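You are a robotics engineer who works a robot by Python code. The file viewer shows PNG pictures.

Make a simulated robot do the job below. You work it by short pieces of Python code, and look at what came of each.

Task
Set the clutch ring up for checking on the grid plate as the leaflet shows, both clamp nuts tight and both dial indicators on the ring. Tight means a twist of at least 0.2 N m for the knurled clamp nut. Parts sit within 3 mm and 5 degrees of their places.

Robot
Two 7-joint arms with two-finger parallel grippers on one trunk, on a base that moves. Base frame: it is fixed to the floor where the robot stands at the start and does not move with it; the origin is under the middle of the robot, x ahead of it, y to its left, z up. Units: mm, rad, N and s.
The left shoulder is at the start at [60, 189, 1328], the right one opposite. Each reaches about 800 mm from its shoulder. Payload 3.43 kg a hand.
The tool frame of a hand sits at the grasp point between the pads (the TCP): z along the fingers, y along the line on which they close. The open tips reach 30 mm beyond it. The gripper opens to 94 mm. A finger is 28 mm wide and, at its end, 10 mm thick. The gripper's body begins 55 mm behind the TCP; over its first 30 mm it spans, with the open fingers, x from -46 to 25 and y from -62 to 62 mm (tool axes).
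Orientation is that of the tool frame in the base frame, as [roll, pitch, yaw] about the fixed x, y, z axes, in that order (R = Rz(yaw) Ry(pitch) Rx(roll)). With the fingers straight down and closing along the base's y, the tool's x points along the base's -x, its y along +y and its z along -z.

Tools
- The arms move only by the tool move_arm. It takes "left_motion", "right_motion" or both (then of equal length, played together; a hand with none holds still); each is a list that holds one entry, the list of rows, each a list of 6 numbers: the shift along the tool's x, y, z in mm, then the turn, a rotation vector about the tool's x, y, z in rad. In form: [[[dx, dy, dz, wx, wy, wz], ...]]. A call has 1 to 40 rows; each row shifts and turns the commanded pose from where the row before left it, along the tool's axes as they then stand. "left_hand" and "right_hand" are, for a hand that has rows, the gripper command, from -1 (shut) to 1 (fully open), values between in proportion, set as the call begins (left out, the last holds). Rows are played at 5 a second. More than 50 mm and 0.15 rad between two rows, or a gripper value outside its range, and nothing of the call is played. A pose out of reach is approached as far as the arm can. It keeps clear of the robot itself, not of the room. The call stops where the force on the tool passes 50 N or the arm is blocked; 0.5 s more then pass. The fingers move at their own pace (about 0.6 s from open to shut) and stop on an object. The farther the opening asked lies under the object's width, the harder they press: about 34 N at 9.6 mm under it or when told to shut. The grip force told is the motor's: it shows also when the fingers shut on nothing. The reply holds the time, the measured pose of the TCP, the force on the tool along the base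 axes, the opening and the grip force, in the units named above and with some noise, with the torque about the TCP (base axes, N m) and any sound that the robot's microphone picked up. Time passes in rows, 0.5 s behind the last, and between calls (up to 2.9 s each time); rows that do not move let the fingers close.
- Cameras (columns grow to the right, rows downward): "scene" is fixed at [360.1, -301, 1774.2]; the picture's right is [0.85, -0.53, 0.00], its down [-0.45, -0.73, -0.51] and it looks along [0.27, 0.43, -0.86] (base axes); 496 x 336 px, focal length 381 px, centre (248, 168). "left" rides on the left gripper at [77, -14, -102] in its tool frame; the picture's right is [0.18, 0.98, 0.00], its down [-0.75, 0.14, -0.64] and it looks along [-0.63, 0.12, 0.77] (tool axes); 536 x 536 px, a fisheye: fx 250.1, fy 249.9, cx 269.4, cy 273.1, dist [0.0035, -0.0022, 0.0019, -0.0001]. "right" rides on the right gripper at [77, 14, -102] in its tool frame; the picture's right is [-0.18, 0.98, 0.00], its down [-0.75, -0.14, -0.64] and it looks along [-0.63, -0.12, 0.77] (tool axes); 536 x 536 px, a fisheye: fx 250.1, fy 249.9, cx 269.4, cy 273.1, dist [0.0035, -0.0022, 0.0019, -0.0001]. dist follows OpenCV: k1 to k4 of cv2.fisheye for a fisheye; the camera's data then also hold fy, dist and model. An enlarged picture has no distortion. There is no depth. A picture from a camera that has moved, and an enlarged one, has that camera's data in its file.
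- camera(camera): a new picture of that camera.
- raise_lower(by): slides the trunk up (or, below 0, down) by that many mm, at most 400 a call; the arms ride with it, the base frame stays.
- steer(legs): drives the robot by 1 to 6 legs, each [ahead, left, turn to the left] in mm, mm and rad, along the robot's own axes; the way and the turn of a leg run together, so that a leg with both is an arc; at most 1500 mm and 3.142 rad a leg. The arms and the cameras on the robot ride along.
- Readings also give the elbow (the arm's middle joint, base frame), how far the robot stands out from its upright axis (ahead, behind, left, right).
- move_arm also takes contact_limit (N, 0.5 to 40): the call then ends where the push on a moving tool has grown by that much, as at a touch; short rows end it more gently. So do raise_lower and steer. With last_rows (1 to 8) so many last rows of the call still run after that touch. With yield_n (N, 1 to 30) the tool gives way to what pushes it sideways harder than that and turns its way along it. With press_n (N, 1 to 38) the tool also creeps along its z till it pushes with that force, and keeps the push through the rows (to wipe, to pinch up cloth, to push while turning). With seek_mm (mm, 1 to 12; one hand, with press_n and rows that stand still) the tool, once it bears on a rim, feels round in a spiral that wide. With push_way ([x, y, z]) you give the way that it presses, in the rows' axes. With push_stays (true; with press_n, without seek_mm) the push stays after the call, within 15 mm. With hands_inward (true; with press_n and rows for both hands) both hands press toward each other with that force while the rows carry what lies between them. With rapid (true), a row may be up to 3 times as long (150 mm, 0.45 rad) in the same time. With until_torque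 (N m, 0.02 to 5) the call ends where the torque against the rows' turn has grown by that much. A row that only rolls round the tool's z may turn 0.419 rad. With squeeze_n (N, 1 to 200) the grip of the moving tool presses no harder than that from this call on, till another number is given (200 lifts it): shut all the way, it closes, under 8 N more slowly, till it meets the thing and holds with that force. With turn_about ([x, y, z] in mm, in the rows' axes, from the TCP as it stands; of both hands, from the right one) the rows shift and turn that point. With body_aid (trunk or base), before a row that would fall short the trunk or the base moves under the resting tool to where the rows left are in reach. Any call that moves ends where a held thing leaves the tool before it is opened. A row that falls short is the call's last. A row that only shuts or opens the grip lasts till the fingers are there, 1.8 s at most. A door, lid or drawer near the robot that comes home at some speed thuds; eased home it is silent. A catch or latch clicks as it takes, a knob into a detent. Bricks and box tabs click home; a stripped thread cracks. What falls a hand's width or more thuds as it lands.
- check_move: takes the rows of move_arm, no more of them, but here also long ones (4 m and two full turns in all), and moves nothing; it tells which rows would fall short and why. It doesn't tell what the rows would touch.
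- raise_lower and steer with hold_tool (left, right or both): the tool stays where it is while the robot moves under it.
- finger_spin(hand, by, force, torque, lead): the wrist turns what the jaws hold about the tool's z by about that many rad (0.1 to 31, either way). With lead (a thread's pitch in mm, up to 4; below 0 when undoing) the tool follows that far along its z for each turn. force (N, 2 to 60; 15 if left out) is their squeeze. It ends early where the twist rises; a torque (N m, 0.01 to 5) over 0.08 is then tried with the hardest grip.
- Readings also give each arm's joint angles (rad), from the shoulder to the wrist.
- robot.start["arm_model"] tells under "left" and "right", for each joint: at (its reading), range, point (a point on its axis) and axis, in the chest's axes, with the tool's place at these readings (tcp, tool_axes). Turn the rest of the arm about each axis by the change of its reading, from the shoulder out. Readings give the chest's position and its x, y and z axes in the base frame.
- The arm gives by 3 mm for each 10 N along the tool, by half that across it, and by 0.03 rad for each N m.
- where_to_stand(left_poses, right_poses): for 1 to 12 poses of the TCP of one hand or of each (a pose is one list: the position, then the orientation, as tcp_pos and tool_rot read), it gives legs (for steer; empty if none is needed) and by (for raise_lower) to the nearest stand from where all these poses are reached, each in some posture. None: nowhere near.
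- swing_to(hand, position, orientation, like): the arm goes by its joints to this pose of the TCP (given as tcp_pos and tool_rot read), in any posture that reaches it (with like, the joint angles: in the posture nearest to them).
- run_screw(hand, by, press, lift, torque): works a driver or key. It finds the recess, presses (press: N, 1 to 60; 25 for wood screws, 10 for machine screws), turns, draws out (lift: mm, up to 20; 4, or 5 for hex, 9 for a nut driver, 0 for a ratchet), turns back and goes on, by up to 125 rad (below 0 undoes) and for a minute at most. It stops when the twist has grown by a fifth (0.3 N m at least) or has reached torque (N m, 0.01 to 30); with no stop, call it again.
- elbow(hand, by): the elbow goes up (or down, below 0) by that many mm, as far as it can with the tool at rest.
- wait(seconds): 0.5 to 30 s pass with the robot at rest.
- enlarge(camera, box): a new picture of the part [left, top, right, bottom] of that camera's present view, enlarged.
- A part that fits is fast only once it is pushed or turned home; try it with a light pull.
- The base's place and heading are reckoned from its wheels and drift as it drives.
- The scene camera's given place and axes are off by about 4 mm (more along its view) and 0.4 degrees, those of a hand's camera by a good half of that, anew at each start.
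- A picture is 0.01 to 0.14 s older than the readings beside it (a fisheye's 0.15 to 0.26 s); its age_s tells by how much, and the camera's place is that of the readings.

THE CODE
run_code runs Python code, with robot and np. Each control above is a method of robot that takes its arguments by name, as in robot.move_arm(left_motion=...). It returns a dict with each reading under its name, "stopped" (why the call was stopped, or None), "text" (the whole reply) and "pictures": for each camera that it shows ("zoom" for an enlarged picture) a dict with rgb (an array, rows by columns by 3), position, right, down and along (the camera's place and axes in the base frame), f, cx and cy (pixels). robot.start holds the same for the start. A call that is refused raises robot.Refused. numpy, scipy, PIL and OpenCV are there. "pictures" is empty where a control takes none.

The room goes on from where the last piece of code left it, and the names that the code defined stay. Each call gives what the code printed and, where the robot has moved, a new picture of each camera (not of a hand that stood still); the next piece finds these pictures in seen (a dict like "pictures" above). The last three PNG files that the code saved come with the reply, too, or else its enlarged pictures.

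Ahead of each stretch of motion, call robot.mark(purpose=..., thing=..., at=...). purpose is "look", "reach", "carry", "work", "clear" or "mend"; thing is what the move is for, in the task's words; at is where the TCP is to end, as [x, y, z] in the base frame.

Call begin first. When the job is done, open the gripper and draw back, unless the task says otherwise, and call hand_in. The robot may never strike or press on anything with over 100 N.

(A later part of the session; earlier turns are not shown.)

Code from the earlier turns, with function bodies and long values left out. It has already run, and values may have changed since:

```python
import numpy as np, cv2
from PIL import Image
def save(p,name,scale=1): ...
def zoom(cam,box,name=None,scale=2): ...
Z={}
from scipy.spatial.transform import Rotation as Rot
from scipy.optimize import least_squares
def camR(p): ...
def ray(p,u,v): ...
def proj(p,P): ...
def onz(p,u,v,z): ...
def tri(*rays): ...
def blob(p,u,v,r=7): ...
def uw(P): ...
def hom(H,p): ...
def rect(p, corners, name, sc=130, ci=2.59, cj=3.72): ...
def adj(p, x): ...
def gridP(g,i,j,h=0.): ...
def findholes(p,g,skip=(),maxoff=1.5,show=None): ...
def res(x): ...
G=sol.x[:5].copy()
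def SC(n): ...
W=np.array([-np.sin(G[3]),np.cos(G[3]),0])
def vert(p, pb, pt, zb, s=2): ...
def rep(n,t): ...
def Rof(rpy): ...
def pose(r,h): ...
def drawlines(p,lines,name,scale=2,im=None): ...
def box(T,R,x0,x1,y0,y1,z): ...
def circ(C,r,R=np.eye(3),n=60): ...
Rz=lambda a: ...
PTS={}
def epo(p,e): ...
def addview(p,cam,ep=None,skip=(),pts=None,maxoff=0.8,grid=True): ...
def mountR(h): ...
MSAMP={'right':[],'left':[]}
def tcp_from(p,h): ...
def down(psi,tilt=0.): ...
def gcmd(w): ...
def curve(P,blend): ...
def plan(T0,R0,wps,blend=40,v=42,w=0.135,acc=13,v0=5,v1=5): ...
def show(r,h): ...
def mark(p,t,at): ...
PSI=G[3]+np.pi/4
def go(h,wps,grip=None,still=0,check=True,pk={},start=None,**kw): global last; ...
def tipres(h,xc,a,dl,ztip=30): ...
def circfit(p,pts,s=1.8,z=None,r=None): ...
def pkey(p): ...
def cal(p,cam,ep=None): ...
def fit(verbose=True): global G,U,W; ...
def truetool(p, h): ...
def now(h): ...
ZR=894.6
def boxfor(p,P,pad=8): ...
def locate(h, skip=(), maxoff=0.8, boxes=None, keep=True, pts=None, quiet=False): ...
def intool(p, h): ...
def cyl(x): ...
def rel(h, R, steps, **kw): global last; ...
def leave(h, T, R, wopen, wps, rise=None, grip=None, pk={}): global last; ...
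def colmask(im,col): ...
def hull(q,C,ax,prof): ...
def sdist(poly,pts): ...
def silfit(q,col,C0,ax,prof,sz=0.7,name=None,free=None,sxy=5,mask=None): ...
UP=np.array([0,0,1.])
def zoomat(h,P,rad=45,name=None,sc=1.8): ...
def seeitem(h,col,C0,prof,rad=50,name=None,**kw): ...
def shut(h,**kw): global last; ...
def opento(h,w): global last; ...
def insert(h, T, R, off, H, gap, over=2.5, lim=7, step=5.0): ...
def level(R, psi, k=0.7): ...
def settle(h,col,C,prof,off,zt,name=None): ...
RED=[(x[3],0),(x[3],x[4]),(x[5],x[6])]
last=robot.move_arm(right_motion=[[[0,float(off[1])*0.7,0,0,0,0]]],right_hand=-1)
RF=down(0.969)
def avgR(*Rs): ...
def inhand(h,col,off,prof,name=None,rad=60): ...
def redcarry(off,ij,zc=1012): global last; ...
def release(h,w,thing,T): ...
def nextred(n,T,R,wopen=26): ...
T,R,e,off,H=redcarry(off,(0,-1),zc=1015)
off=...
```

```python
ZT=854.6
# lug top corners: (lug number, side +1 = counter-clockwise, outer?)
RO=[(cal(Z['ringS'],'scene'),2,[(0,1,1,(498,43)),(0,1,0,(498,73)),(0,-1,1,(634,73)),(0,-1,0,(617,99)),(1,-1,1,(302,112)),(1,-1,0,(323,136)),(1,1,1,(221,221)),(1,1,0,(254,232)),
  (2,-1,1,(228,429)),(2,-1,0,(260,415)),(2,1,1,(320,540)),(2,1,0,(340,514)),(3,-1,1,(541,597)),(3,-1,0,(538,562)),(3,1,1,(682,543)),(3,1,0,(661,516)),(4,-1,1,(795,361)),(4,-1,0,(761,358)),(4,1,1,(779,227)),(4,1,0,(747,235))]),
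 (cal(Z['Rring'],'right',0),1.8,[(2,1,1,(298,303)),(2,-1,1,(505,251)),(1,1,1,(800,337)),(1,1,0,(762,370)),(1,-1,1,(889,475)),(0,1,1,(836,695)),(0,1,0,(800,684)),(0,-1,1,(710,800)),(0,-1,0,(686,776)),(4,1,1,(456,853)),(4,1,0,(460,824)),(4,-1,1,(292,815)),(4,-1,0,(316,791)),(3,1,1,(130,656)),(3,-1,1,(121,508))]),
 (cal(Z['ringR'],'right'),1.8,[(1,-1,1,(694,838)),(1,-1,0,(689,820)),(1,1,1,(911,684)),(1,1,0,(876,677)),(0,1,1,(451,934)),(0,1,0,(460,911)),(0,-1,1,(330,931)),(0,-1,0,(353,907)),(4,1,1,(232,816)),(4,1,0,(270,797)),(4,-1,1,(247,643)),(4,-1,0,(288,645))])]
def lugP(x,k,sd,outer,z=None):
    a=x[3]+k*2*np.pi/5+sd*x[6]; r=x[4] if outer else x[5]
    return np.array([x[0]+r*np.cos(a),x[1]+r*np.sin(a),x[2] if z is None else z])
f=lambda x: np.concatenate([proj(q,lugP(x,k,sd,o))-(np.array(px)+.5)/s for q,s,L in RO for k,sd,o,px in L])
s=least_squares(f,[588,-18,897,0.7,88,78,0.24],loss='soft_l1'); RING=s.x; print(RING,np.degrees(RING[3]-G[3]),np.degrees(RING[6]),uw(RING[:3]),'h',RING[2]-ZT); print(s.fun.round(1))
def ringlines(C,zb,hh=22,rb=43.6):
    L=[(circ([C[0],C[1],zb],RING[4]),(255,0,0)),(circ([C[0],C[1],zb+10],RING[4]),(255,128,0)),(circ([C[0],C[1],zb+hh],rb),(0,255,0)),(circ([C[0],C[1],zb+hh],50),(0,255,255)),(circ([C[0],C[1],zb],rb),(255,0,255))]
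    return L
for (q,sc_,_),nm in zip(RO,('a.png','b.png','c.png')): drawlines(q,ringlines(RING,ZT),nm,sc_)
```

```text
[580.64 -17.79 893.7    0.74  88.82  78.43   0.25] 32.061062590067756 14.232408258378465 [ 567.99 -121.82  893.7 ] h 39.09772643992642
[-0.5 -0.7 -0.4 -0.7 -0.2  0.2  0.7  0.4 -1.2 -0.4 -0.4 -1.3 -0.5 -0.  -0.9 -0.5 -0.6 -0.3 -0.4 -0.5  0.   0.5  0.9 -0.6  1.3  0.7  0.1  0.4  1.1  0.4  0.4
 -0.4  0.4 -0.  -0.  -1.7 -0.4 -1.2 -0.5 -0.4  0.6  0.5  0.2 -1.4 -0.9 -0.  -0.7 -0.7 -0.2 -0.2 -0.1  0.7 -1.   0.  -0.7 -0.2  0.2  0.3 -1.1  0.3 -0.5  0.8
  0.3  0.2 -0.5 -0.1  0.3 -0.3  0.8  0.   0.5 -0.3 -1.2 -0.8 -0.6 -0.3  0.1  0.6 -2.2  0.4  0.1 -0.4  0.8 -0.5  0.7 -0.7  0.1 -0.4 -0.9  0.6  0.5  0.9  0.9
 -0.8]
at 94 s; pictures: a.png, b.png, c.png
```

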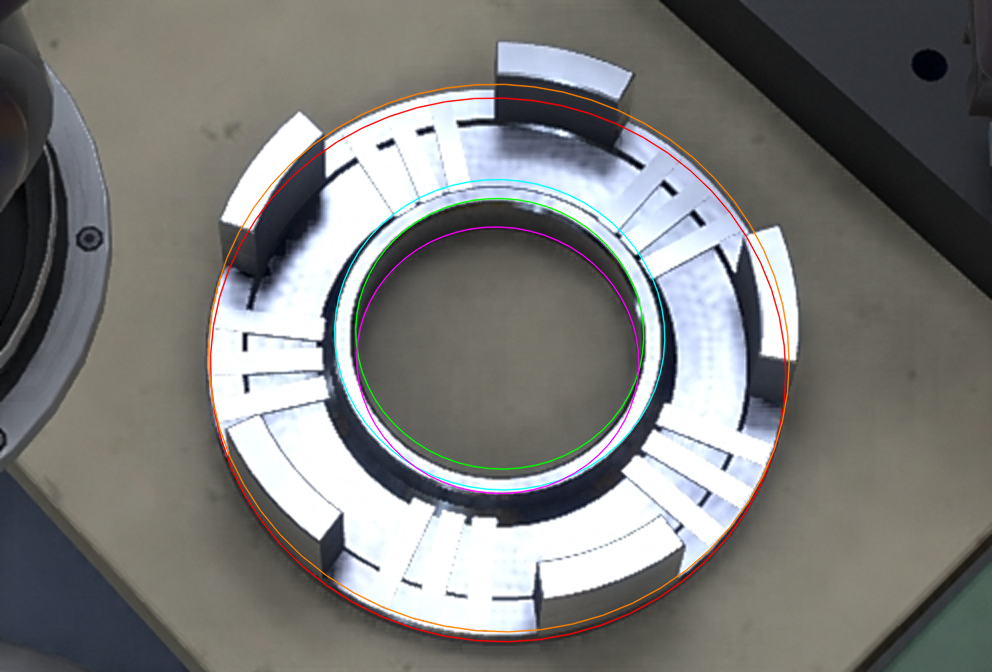

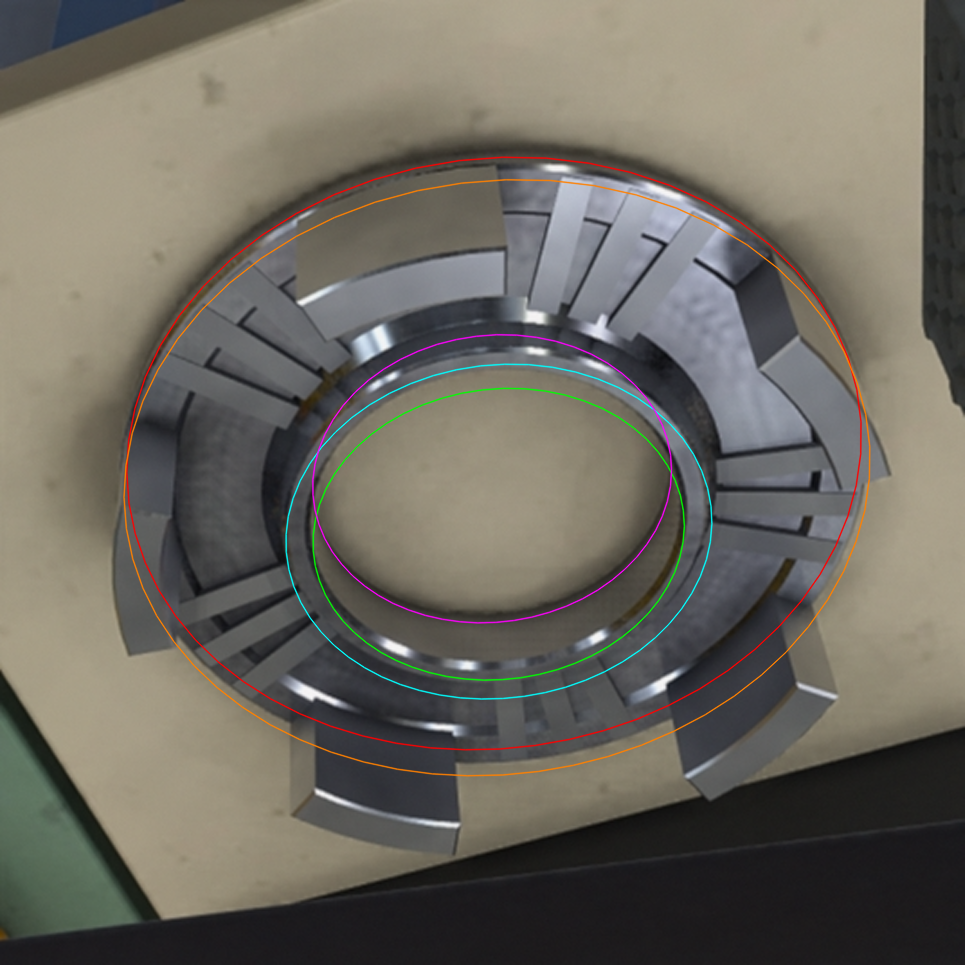

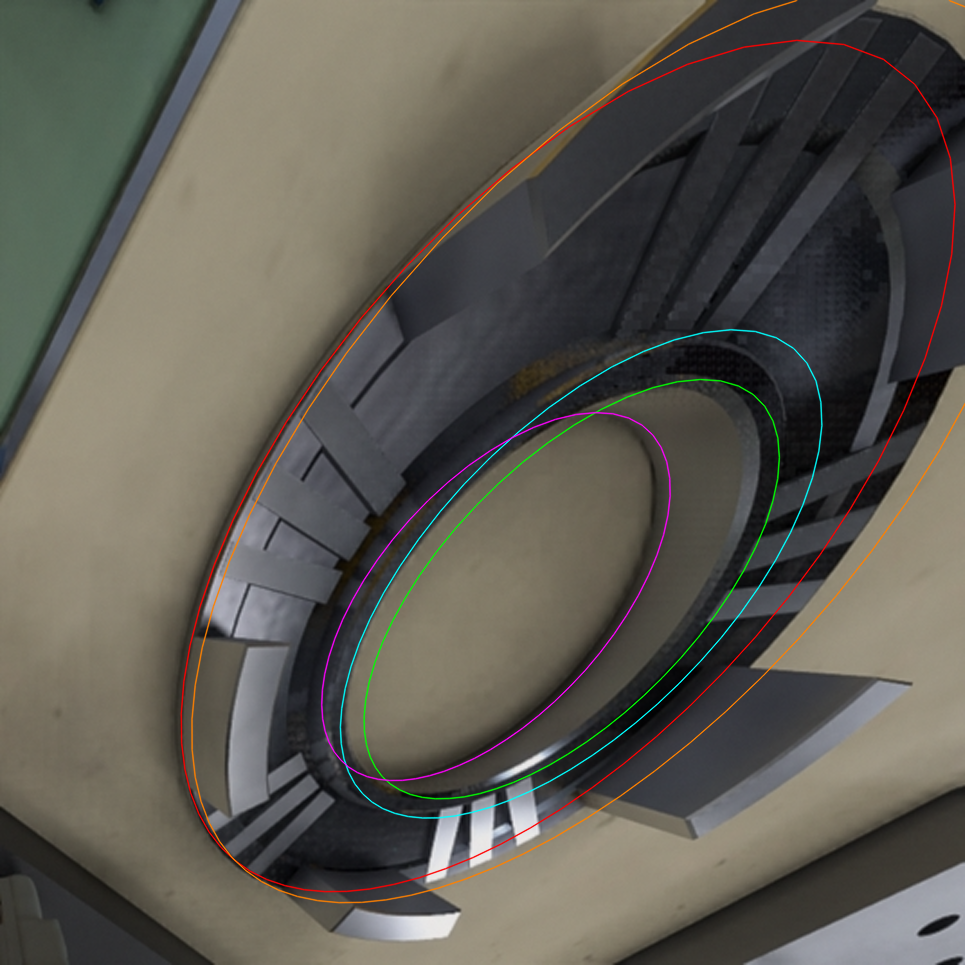

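```python
q=cal(Z['h1p'],'right')
tp=[onz(q,u/1.8,v/1.8,G[2]) for u,v in [(800,452),(500,704),(230,932)]]; print([uw(t) for t in tp]); wf=np.mean([t@W for t in tp])
for u,v in [(700,463),(450,686),(180,927)]:
    o,dd=ray(q,u/1.8,v/1.8); print('bottom',uw(o+dd*(wf-o@W)/(dd@W)))
save(Z['h1p'],'c.png',1.8)
off=np.array([1.5,-0.88,41.2])
T,R,e,off,H=redcarry(off,(-1,0),zc=1015)
```

```text
[array([488.87,  87.79, 876.38]), array([556.1 ,  87.87, 876.38]), array([658.13,  88.52, 876.38])]
bottom [485.32  88.06 850.27]
bottom [551.81  88.06 849.93]
bottom [671.24  88.06 849.42]
t=94.8 right T=[749.22 -79.55 936.66] uw=[ 722.73 -212.86  936.66] psi=0.9702 z=[-0.0018, 0.001, -1.0] F=[0.3, 0.1, 0.6] M=[-0.02, -0.01, -0.02] w=13.6 gf=33.6 chest=1281.3 stop=None
    ["right joints allow a turn about the tool's z of: [4.189, -1.745]"]
holes [8] rms 0.17 dv [0.67 0.02 0.03] [ 0.98  0.12 -0.61] T [748.69 -79.11 936.57] z [-0.0022, 0.0001, -1.0] psi 0.9708
t=99.9 right T=[499.46 328.65 944.34] uw=[550.38 233.57 944.34] psi=0.9612 z=[0.0016, 0.001, -1.0] F=[-0.3, -0.4, -0.2] M=[-0.02, 0.0, -0.01] w=13.6 gf=34.1 chest=1280.3 stop=None
    ["right joints allow a turn about the tool's z of: [2.618, -3.316]"]
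holes [11, 7] rms 0.13 dv [ 1.73 -0.28 -1.08] [ 0.19 -2.08 -0.04] T [497.77 329.04 944.97] z [0.0026, -0.0003, -1.0] psi 0.9599
err [ 0.54  1.33 -0.01]
in hand x 0.77 (before the grip 1.50)
to seat [ -1.05  -1.92 -26.99]
t=102.5 right T=[496.2  327.44 918.43] uw=[546.95 232.96 918.43] psi=0.9615 z=[0.0021, 0.0056, -1.0] F=[0.2, 2.5, -0.3] M=[0.15, -0.03, 0.01] w=13.6 gf=34.3 chest=1280.2 stop=stopped in row 11 (right hand): the force on the tool changed by as much as was asked; the commanded pose now lies on the row's line, as far along as the tool got
    ["right joints allow a turn about the tool's z of: [2.618, -3.316]", "stopped in row 11 (right hand): the force on the tool changed by as much as was asked; the commanded pose now lies on the row's line, as far along as the tool got"]
holes [11, 5] rms 0.73 dv [-0.55 -0.2  -0.  ] [-0.05 -2.72 -0.27] T [496.73 326.68 918.3 ] z [0.0037, 0.004, -1.0] psi 0.9599
seat error [ 0.05 -0.26  0.32]
at 103 s; pictures: scene, right, c.png, b.png
```

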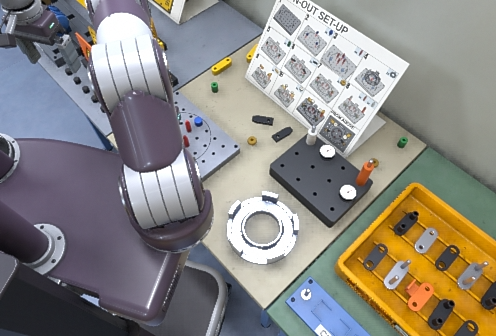

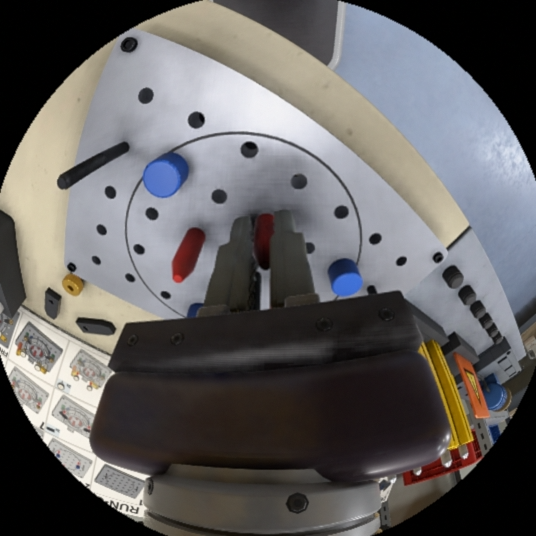

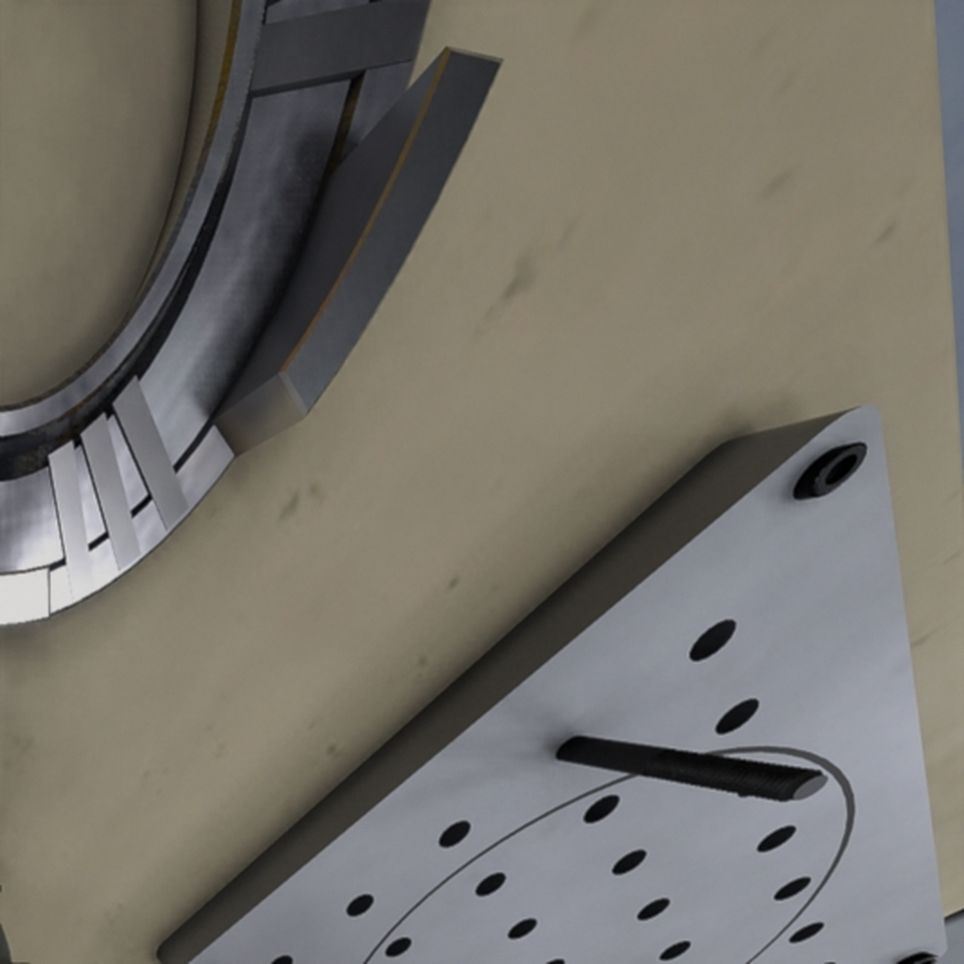

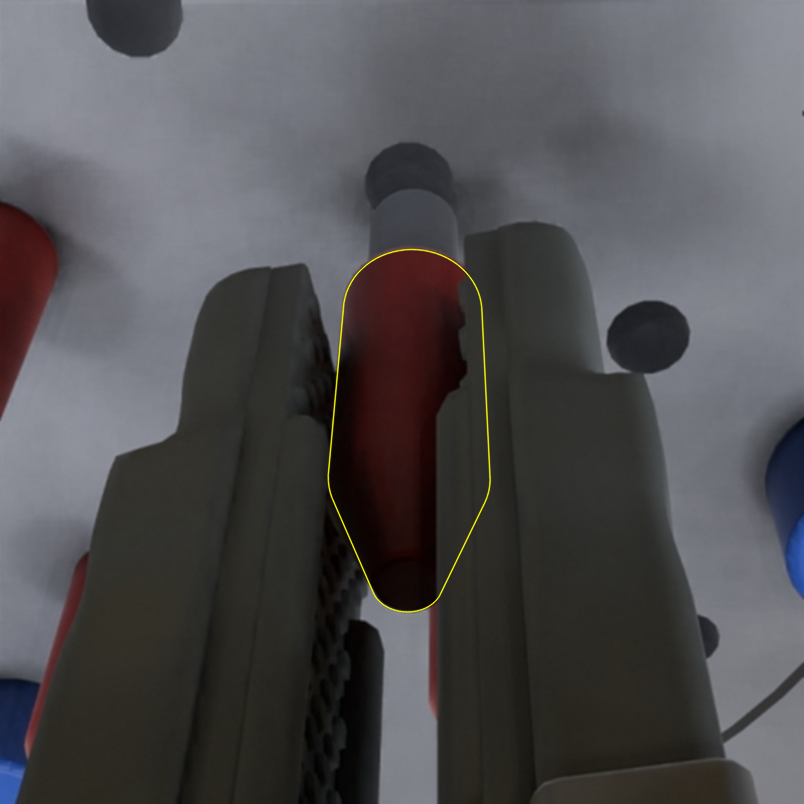

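```python
ZT=851.4
T,R=release('right',26,'red locating pin',T)
phi=RING[3]-np.radians(6.7); RG=65.1
gp=np.array([RING[0]+RG*np.cos(phi),RING[1]+RG*np.sin(phi),ZT+33.5]); PSIR=phi-np.pi/2
hov=gp+[0,0,68]
mark('reach','clutch ring',gp)
T,R=go('right',[(np.r_[T[:2],1005],None),(np.r_[gp[:2],1005],down(PSIR)),(hov,None)],start=(T,R),pk=dict(blend=40,v1=3,acc=11),still=2)
print('err',T-hov,Rot.from_matrix(down(PSIR).T@R).as_rotvec()*1000)
T,R=locate('right')
Z['rg1']=zoom('right',[70,130,330,330]); q=cal(Z['rg1'],'right')
def lugs(x): return [([lugP(x,k,sd,o) for sd,o in ((1,1),(1,0),(-1,0),(-1,1))],(255,255,0)) for k in range(5)]
_=drawlines(q,lugs(RING)+ringlines(RING,ZT,17.5),'a.png',1.8)
```

```text
t=103.1 right T=[497.28 325.49 916.9 ] uw=[547.67 230.85 916.9 ] psi=0.9601 z=[-0.0017, -0.0019, -1.0] F=[-0.1, 0.2, 0.4] M=[-0.01, -0.02, -0.03] w=26.4 gf=0.1 chest=1280.3 stop=None
    ["right joints allow a turn about the tool's z of: [2.618, -3.316]"]
holes [11, 5] rms 0.34 dv [-0.47  0.79 -1.35] [-0.07 -1.71  0.05] T [497.59 324.82 918.46] z [-0.0008, -0.0027, -1.0] psi 0.9590
t=108.5 right T=[635.69  20.81 951.61] uw=[629.08 -93.74 951.61] psi=-0.9417 z=[0.0018, 0.0065, -1.0] F=[0.2, 0.6, -0.1] M=[0.04, 0.0, 0.0] w=26.4 gf=0.1 chest=1280.7 stop=None
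    ["right joints allow a turn about the tool's z of: [4.712, -4.014]"]
err [ 2.19  0.6  -1.29] [-5.24  4.18 -5.79]
plate not in view
at 109 s; pictures: scene, right, a.png
```

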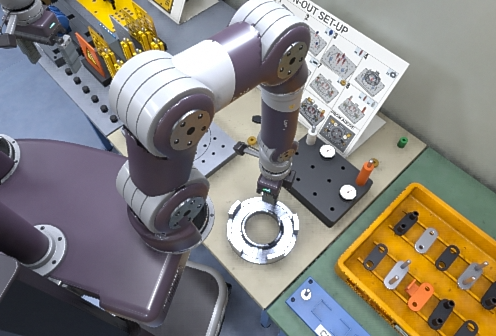

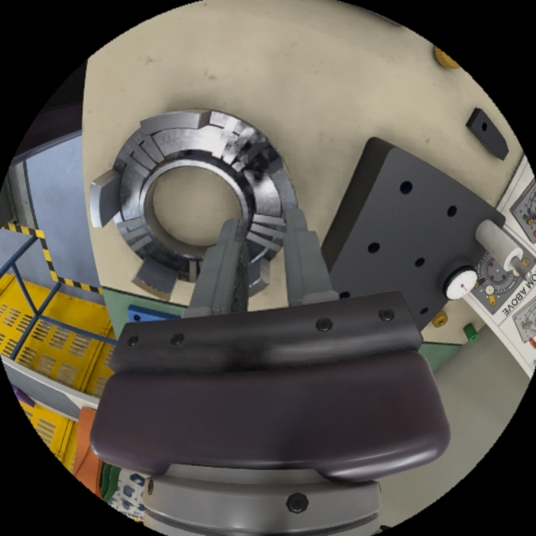

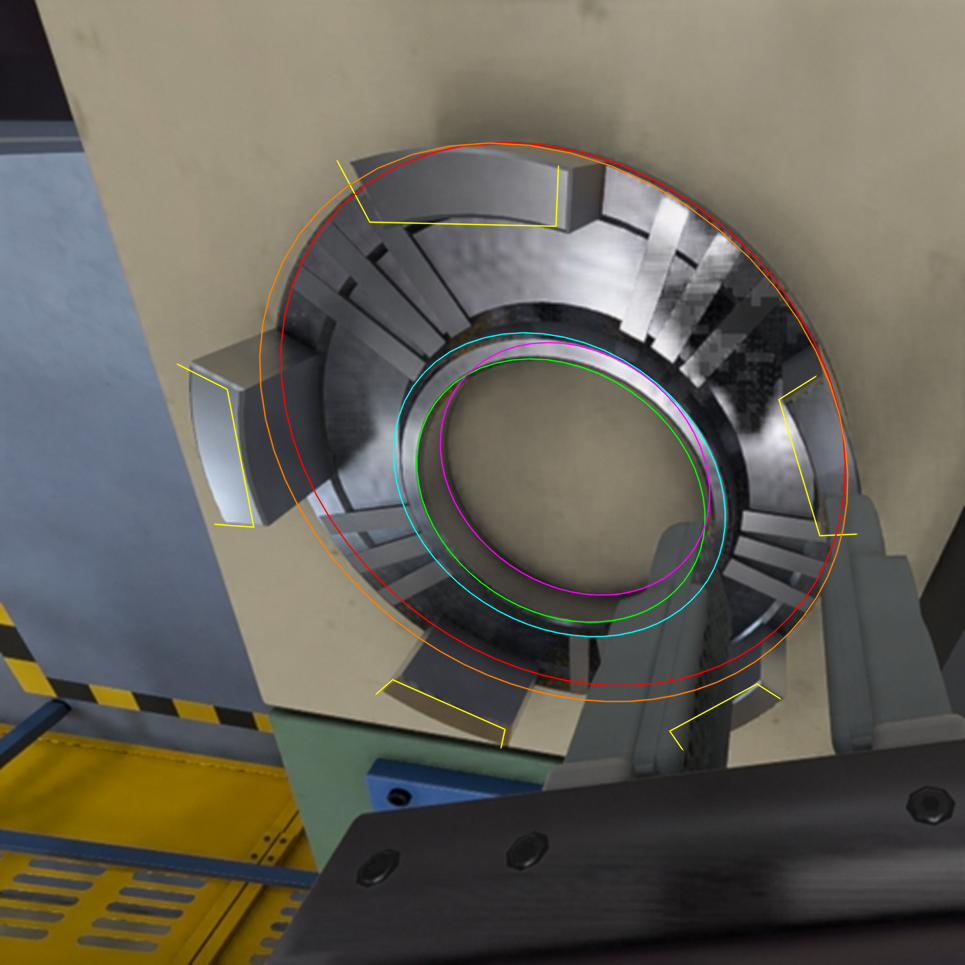

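```python
Z['rg1']=zoom('right',[85,100,300,305],'a.png',1.8)
Z['rg1b']=zoom('right',[350,130,536,330],'b.png',1.8)
```

```text
at 109 s; pictures: a.png, b.png
```

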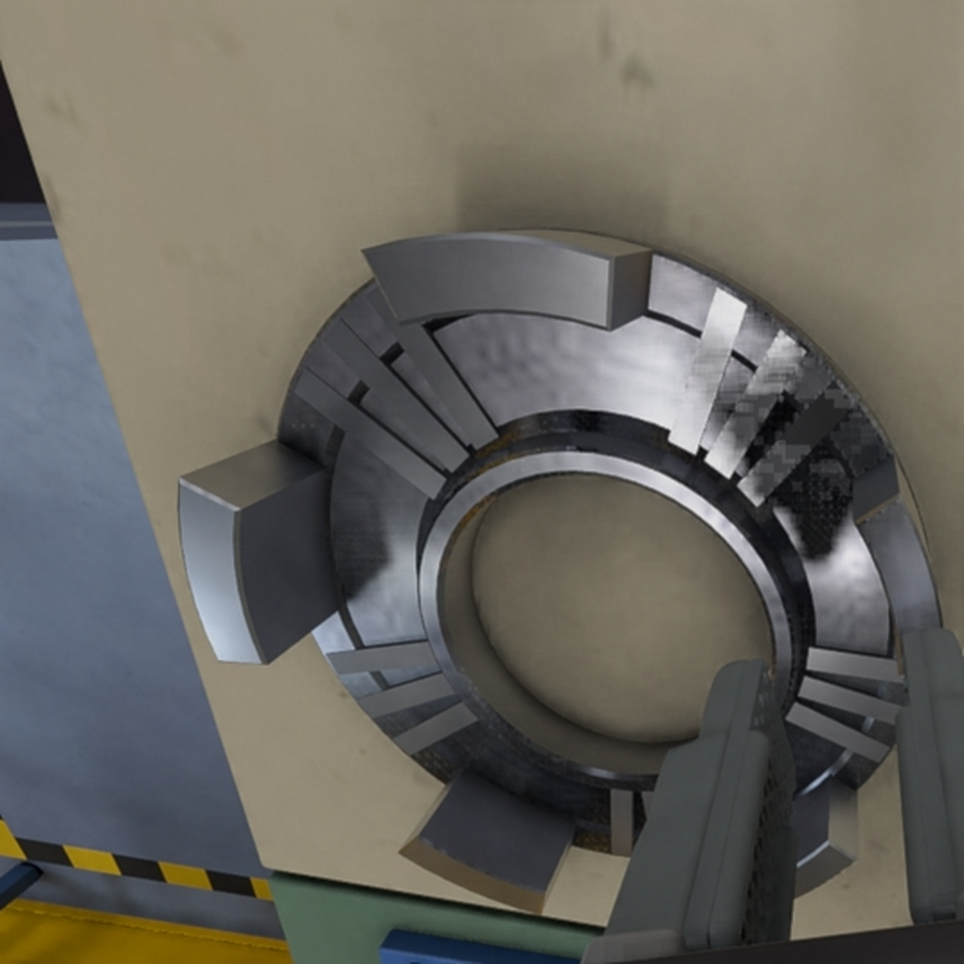

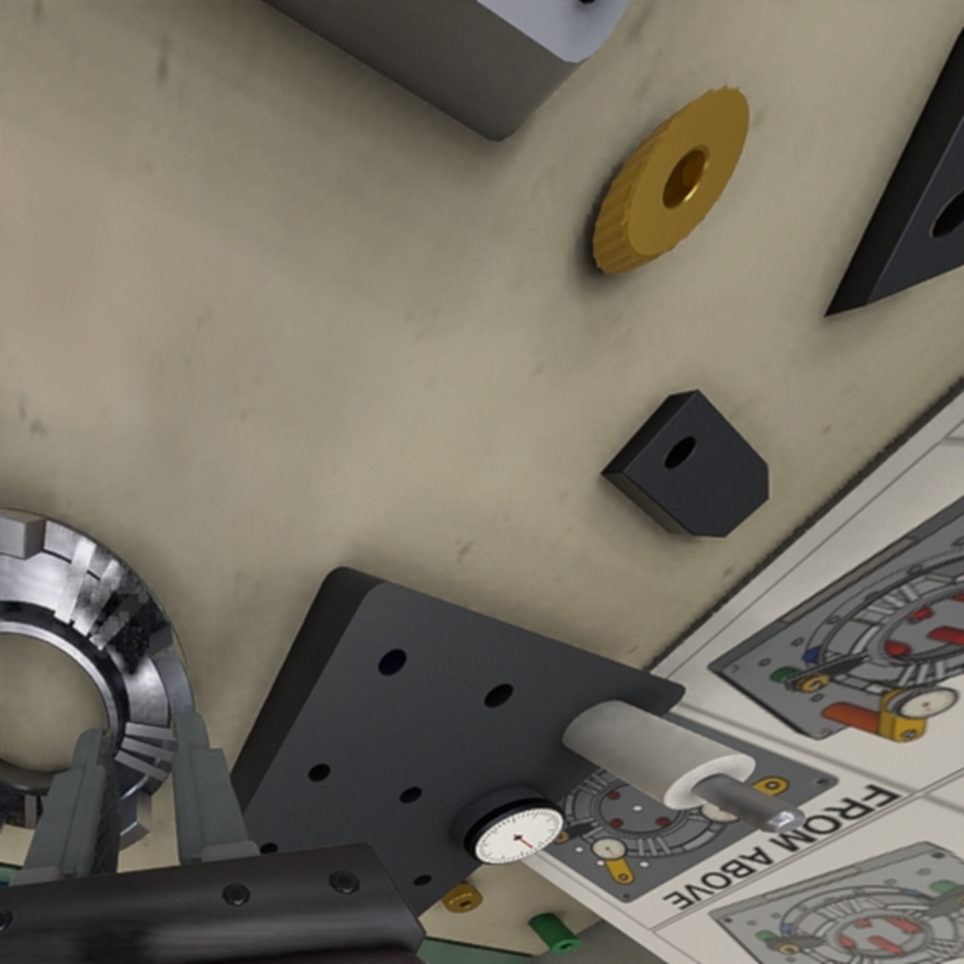

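```python
obs=[(1,1,1,(361,250)),(1,1,0,(398,323)),(1,-1,1,(612,259)),(1,-1,0,(609,330)),(2,-1,1,(180,479)),(2,-1,0,(240,511)),(2,1,1,(219,661)),(2,1,0,(267,664)),(3,-1,1,(400,852)),(3,-1,0,(417,838)),(3,1,1,(540,912)),(3,1,0,(545,893)),(4,1,1,(856,861)),(4,1,0,(830,843)),(0,1,1,(903,503)),(0,1,0,(857,525))]
def lugL(k,sd,o):
    a=k*2*np.pi/5+sd*RING[6]; r=RING[4] if o else RING[5]; return np.array([r*np.cos(a),r*np.sin(a),0])
def ringfit(q,obs,s,x0,prior_tilt=None):
    # x: centre at lug-top height, then rotation vector
    f=lambda x: np.r_[np.concatenate([proj(q,x[:3]+Rot.from_rotvec(x[3:]).apply(lugL(k,sd,o)))-(np.array(px)+.5)/s for k,sd,o,px in obs]),[] if prior_tilt is None else x[3:5]/prior_tilt]
    o=least_squares(f,x0,loss='soft_l1',x_scale='jac'); Rm=Rot.from_rotvec(o.x[3:]).as_matrix()
    print('ring centre',o.x[:3],'axis',np.round(Rm[:,2],4).tolist(),'lug0 at %.2f deg'%np.degrees(np.arctan2(Rm[1,0],Rm[0,0])-G[3]),'rms %.2f'%np.sqrt(np.mean(o.fun**2))); return o.x[:3],Rm
q=cal(Z['rg1'],'right')
Cr,Rr_=ringfit(q,obs,1.8,np.r_[RING[:3],0,0,RING[3]]); print(RING[:3])
qb=cal(Z['rg1b'],'right')
for n,px,z in [('B1',(392,662),ZR),('R1',(499,695),ZR),('R2',(319,773),ZR),('B2',(411,795),ZR),('DA',(518,838),PTS['DA'][2]),('Wp',(789,821),PTS['Wp'][2])]: print(n,onz(qb,px[0]/1.8,px[1]/1.8,z)-np.r_[PTS[n][:2],z])
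print(now('right')[0],last['right_tcp_pos'],last['right_tool_rot'],np.mean(MSAMP['right'],0),np.std(MSAMP['right'],0))
```

```text
ring centre [582.91 -17.79 892.52] axis [-0.0038, -0.014, 0.9999] lug0 at 31.82 deg rms 0.87
[580.64 -17.79 893.7 ]
B1 [0.97 0.72 0.  ]
R1 [-0.03  0.19  0.  ]
R2 [0.17 0.8  0.  ]
B2 [0.82 1.16 0.  ]
DA [-0.2   0.32  0.  ]
Wp [-1.72  0.44  0.  ]
[635.69  20.81 951.61] [635.0, 22.3, 953.0] [3.136, -0.004, 2.203] [ 0.32  0.2   0.16 -0.    0.    0.  ] [1.01 0.76 0.75 0.   0.   0.  ]
at 109 s; pictures: none, as the robot has not moved
```

```python
Cr,Rr_=ringfit(q,obs,1.8,np.r_[RING[:3],0,0,RING[3]],prior_tilt=0.002)
T,R=now('right'); R=avgR(R,pose(last,'right')[1])
a0=np.arctan2(Rr_[1,0],Rr_[0,0]); phi=a0-np.radians(6.7); PSIR=phi-np.pi/2
gp=np.array([Cr[0]+RG*np.cos(phi),Cr[1]+RG*np.sin(phi),ZT+33.5]); print(gp)
mark('reach','clutch ring',gp)
T,R=go('right',[(gp+[0,0,45],level(R,PSIR,0.9)),(gp,None)],start=(T,R),grip=66,pk=dict(v=18,v0=2,acc=6,v1=3),still=2)
print('err',T-gp,Rot.from_matrix(down(PSIR).T@R).as_rotvec()*1000)
Z['rg2']=zoom('right',[40,90,340,340],'a.png',1.8)
```

```text
ring centre [582.77 -17.92 892.01] axis [-0.0009, -0.0025, 1.0] lug0 at 31.90 deg rms 1.07
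[635.74  19.93 884.9 ]
t=110.5 right T=[622.51  18.83 899.16] uw=[615.76 -93.32 899.16] psi=-0.9525 z=[-0.0411, -0.02, -0.999] F=[-3.8, -1.8, 5.2] M=[-0.12, 0.1, 0.0] w=66.1 gf=1.6 chest=1280.5 stop=stopped in row 8 (right hand): the force on the tool passed its limit at 52 N (the readings are from after the stop); the commanded pose is now the measured one
    ["right joints allow a turn about the tool's z of: [4.712, -4.014]", 'stopped in row 8 (right hand): the force on the tool passed its limit at 52 N (the readings are from after the stop); the commanded pose is now the measured one']
err [-13.23  -1.1   14.26] [45.08  7.6   2.26]
at 110 s; hardest force stop 52 N; pictures: scene, right, left, a.png
```

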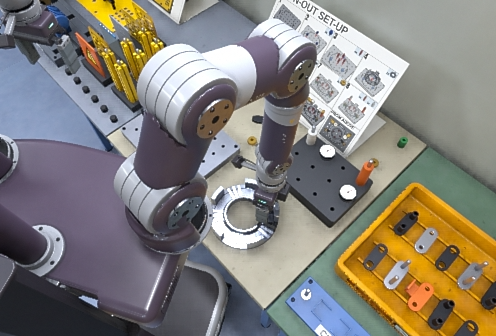

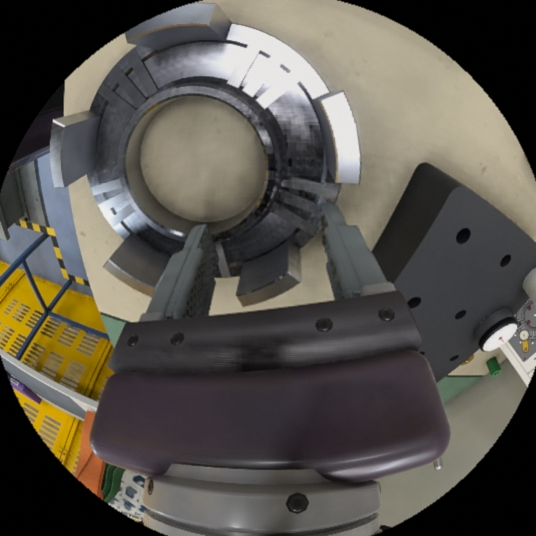

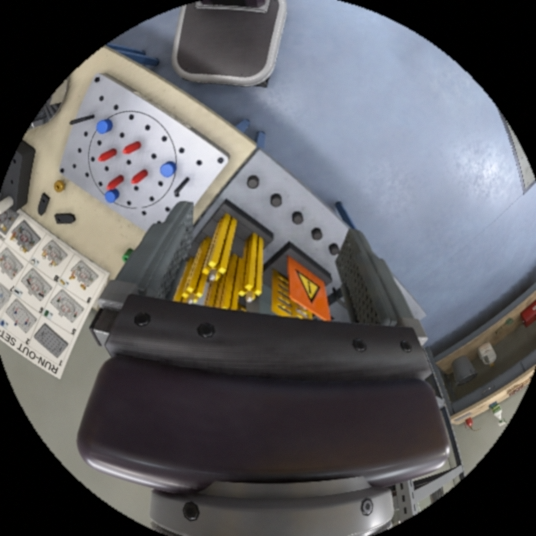

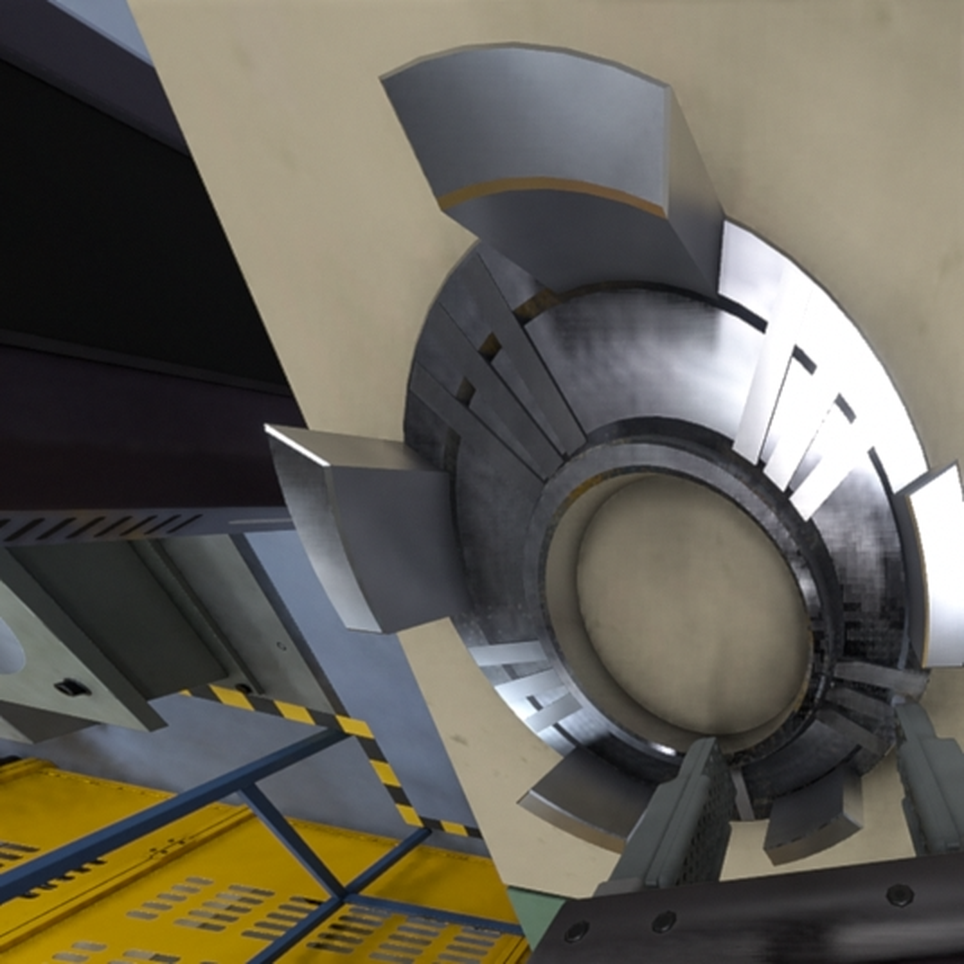

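```python
print(last['text'])
Z['ringS2']=zoom('scene',[195,168,305,262],'a.png',2)
Z['rg3']=zoom('right',[130,170,370,330],'b.png',1.8)
q=cal(Z['rg2'],'right')
obs=[(1,1,1,(381,79)),(1,1,0,(441,210)),(1,-1,1,(668,86)),(1,-1,0,(665,218)),(2,-1,1,(266,425)),(2,-1,0,(328,465)),(2,1,1,(348,630)),(2,1,0,(383,632)),(3,-1,1,(517,803)),(3,-1,0,(532,790)),(4,1,1,(862,827)),(4,1,0,(843,810)),(4,-1,1,(774,865)),(4,-1,0,(764,847)),(0,1,1,(957,463)),(0,1,0,(907,494)),(0,-1,0,(923,667))]
Cr2,Rr2=ringfit(q,obs,1.8,np.r_[540,20,893,0,0,RING[3]]); print(uw(Cr2),Cr2-Cr)
```

```text
clock: 110.5
left_tcp_pos: [337.8, 481.5, 1169.5]
left_tool_rot: [-3.14, 0.001, -2.428]
left_ft_force: [-0.6, 0.1, 0.5]
left_mean force: [-0.63, 0.57, -0.62]
left_torque: [-0.01, -0.01, 0.02]
left_grip_width: 94.2
left_grip_force: 0.0
left_joint angles: [0.127, 0.218, 0.056, 2.285, 0.0, 0.585, -0.127]
left_elbow: [221.2, 349.0, 1580.1]
right_tcp_pos: [623.6, 21.3, 899.2]
right_tool_rot: [-3.095, -0.006, 2.191]
right_ft_force: [-3.8, -1.8, 5.2]
right_mean force: [6.27, 1.2, 50.05]
right_torque: [-0.12, 0.1, 0.0]
right_grip_width: 66.1
right_grip_force: 1.6
right_joint angles: [0.536, 0.483, 1.161, 1.58, 0.333, -0.037, 0.796]
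right_elbow: [625.4, 23.6, 1375.4]
right joints allow a turn about the tool's z of: [4.712, -4.014]
trunk travel left (down, up): [-854.0, 136.0]
robot x, y, heading: [223.6, 87.4, 0.712]
stands out: [391.0, 236.0, 290.0, 375.0]
chest position: [222.4, 85.1, 1280.5]
chest axes: [[0.7553, 0.6554, 0.0017], [-0.6554, 0.7553, -0.0021], [-0.0026, 0.0005, 1.0]]
stops so far: 2, the hardest at 52 N
stopped in row 8 (right hand): the force on the tool passed its limit at 52 N (the readings are from after the stop); the commanded pose is now the measured one
ring centre [563.76  37.49 892.21] axis [-0.0101, -0.0078, 0.9999] lug0 at 30.18 deg rms 1.34
[561.32 -64.41 892.21] [-19.01  55.41   0.19]
at 110 s; pictures: a.png, b.png
```

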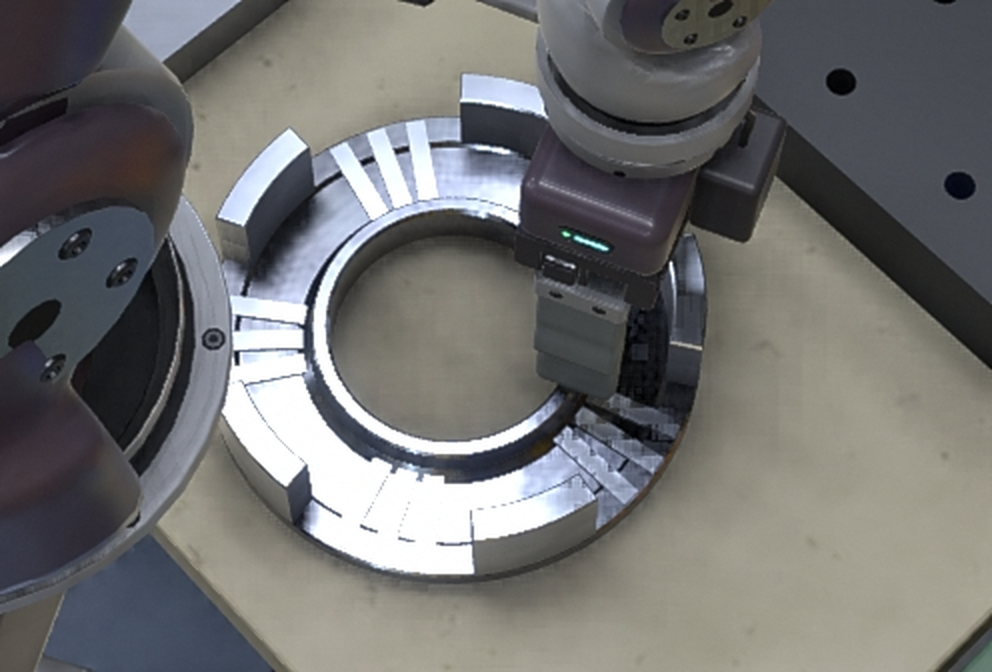

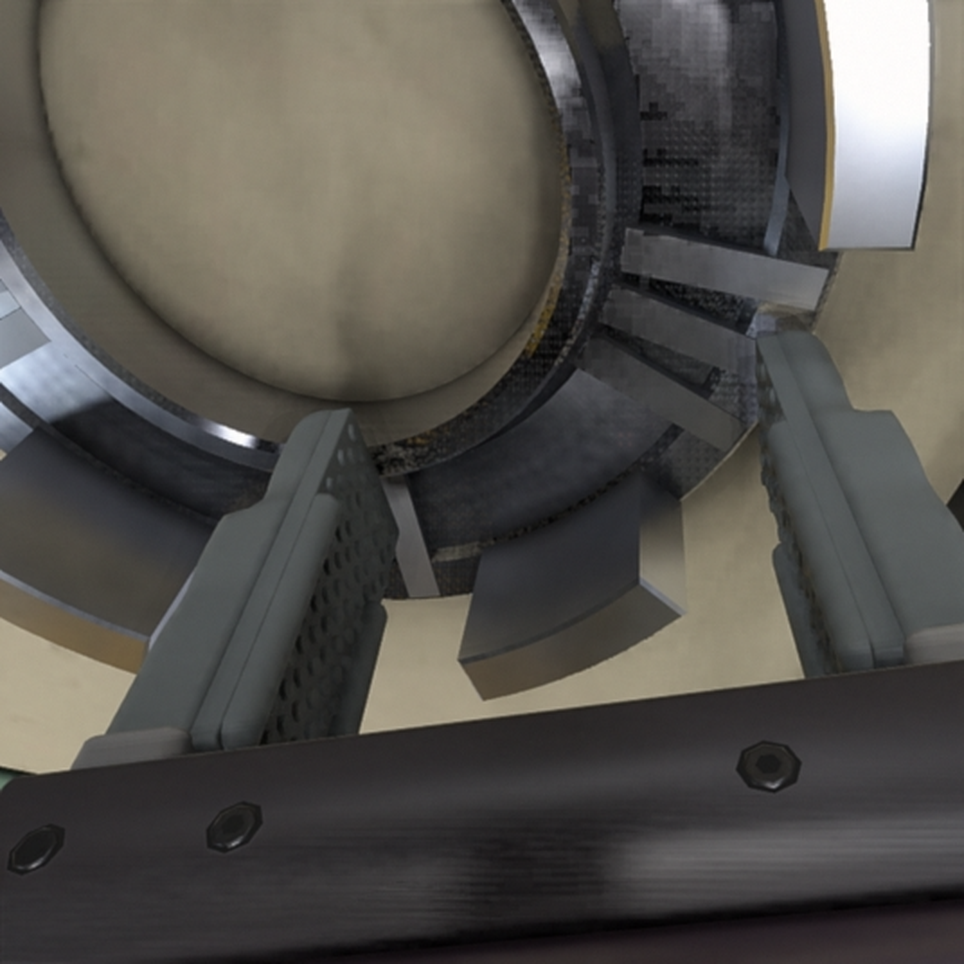

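```python
qs=cal(Z['ringS2'],'scene')
obsS=[(0,1,1,(462,73)),(0,1,0,(462,100)),(1,-1,1,(290,128)),(1,-1,0,(308,147)),(1,1,1,(217,217)),(1,1,0,(246,227)),(2,1,1,(290,487)),(2,1,0,(308,464)),(3,-1,1,(473,541)),(3,-1,0,(472,511)),(3,1,1,(596,497)),(3,1,0,(580,474)),(4,-1,1,(701,347)),(4,-1,0,(670,344)),(4,1,1,(690,234))]
f=lambda x: np.concatenate([proj(qs,np.r_[x[:2],RING[2]]+Rz(x[2])@lugL(k,sd,o))-(np.array(px)+.5)/2 for k,sd,o,px in obsS])
o=least_squares(f,[563,37,0.7]); print(o.x,np.degrees(o.x[2]-G[3]),np.abs(o.fun).max())
Cr=np.r_[(o.x[:2]+Cr2[:2])/2+[0.5,0],RING[2]]; a0=o.x[2]
phi=a0-np.radians(6.7); PSIR=phi-np.pi/2
gp=np.array([Cr[0]+RG*np.cos(phi),Cr[1]+RG*np.sin(phi),ZT+33.5]); hov=gp+[0,0,47]
T,R=now('right'); R=avgR(R,pose(last,'right')[1])
mark('mend','clutch ring',hov)
T,R=go('right',[(np.r_[T[:2],950],down(PSIR)),(np.r_[gp[:2],950],None),(hov,None)],start=(T,R),pk=dict(blend=18,v=25,v0=3,acc=8,v1=3),still=2)
print('err',T-hov,Rot.from_matrix(down(PSIR).T@R).as_rotvec()*1000,last['right_joint angles'])
Z['rg1']=zoom('right',[70,85,320,310],'a.png',1.8)
```

```text
[562.31  38.7    0.71] 30.38608556522666 1.720962842330664
t=112.4 right T=[627.31  76.7  933.8 ] uw=[630.89 -37.25 933.8 ] psi=-0.9725 z=[0.0226, 0.0105, -0.9997] F=[0.6, 0.2, 0.2] M=[-0.02, 0.03, -0.02] w=65.3 gf=0.0 chest=1281.2 stop=None
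    ["right joints allow a turn about the tool's z of: [4.363, -6.283]"]
err [9.83 2.17 1.9 ] [-24.55  -3.99  -4.18] [0.321, 0.267, 1.248, 1.599, 0.422, 0.002, 0.944]
at 112 s; pictures: scene, right, left, a.png
```

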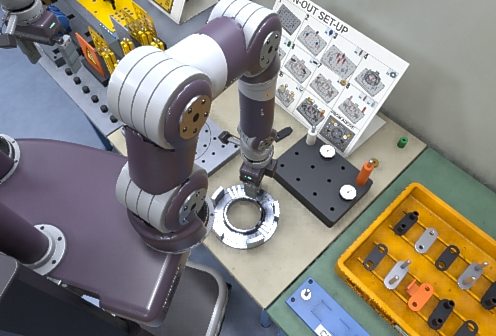

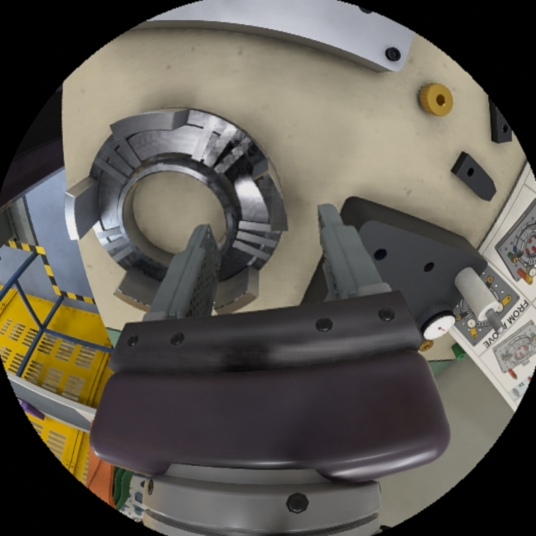

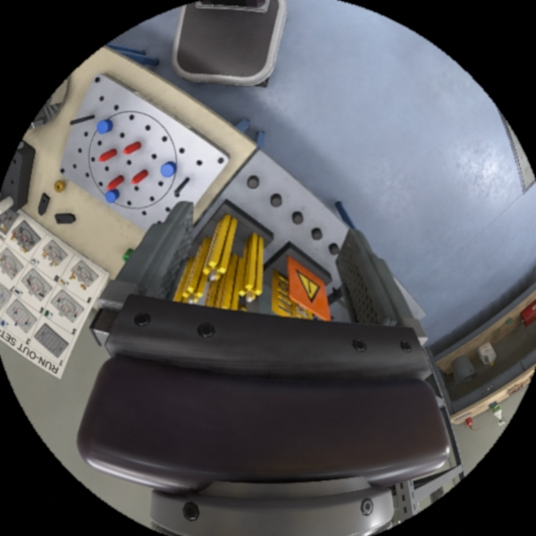

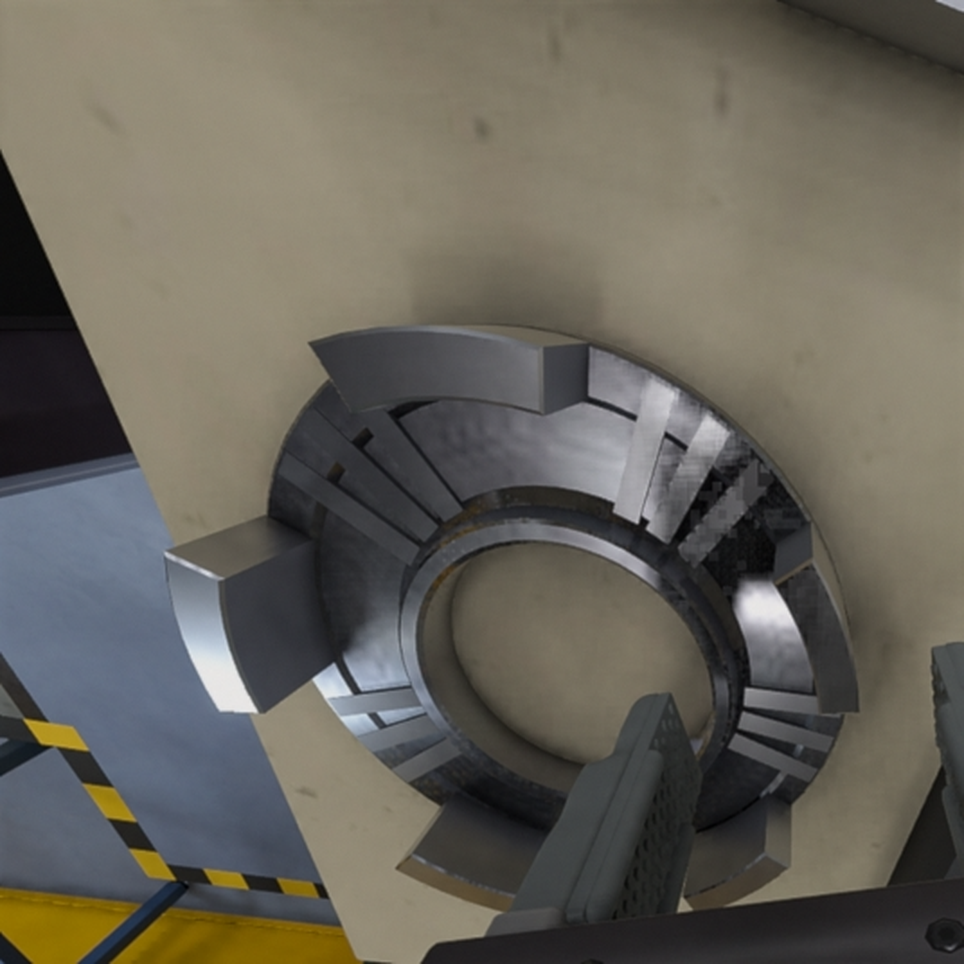

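```python
q=cal(Z['rg1'],'right')
obs=[(1,1,1,(308,343)),(1,1,0,(351,413)),(1,-1,1,(544,347)),(1,-1,0,(543,414)),(2,-1,1,(165,552)),(2,-1,0,(221,579)),(2,1,1,(221,711)),(2,1,0,(260,713)),(3,-1,1,(397,867)),(3,-1,0,(412,853)),(4,1,1,(789,870)),(4,1,0,(767,853)),(0,1,1,(814,559)),(0,1,0,(776,585)),(0,-1,1,(858,711)),(0,-1,0,(820,712))]
C3,R3=ringfit(q,obs,1.8,np.r_[Cr,0,0,a0],prior_tilt=0.002); print(Cr)
T,R=now('right'); R=avgR(R,pose(last,'right')[1])
a0=np.arctan2(R3[1,0],R3[0,0]); phi=a0-np.radians(6.7); PSIR=phi-np.pi/2
gp=np.array([C3[0]+RG*np.cos(phi),C3[1]+RG*np.sin(phi),ZT+34]); print(gp)
mark('reach','clutch ring',gp)
T,R=go('right',[(gp+[0,0,40],down(PSIR)),(gp,None)],start=(T,R),pk=dict(v=5,v0=4,acc=3,v1=3,blend=8),still=1,contact_limit=6)
print('err',T-gp,Rot.from_matrix(down(PSIR).T@R).as_rotvec()*1000,last['right_joint angles'])
Z['rg2']=zoom('right',[60,100,340,340],'a.png',1.8)
```

```text
ring centre [563.65  38.94 893.16] axis [0.0001, -0.0009, 1.0] lug0 at 30.47 deg rms 0.94
[563.54  38.09 893.7 ]
[617.54  75.46 885.4 ]
t=115.0 right T=[620.83  75.31 885.52] uw=[624.26 -37.46 885.52] psi=-0.9778 z=[0.0049, 0.0005, -1.0] F=[0.2, -0.4, 0.3] M=[-0.01, 0.01, 0.04] w=65.3 gf=0.1 chest=1281.2 stop=None
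    ["right joints allow a turn about the tool's z of: [4.363, -6.283]"]
err [ 3.29 -0.15  0.12] [-4.35 -2.36  2.58] [0.314, 0.37, 1.424, 1.344, 0.431, 0.0, 0.949]
at 115 s; pictures: scene, right, a.png
```

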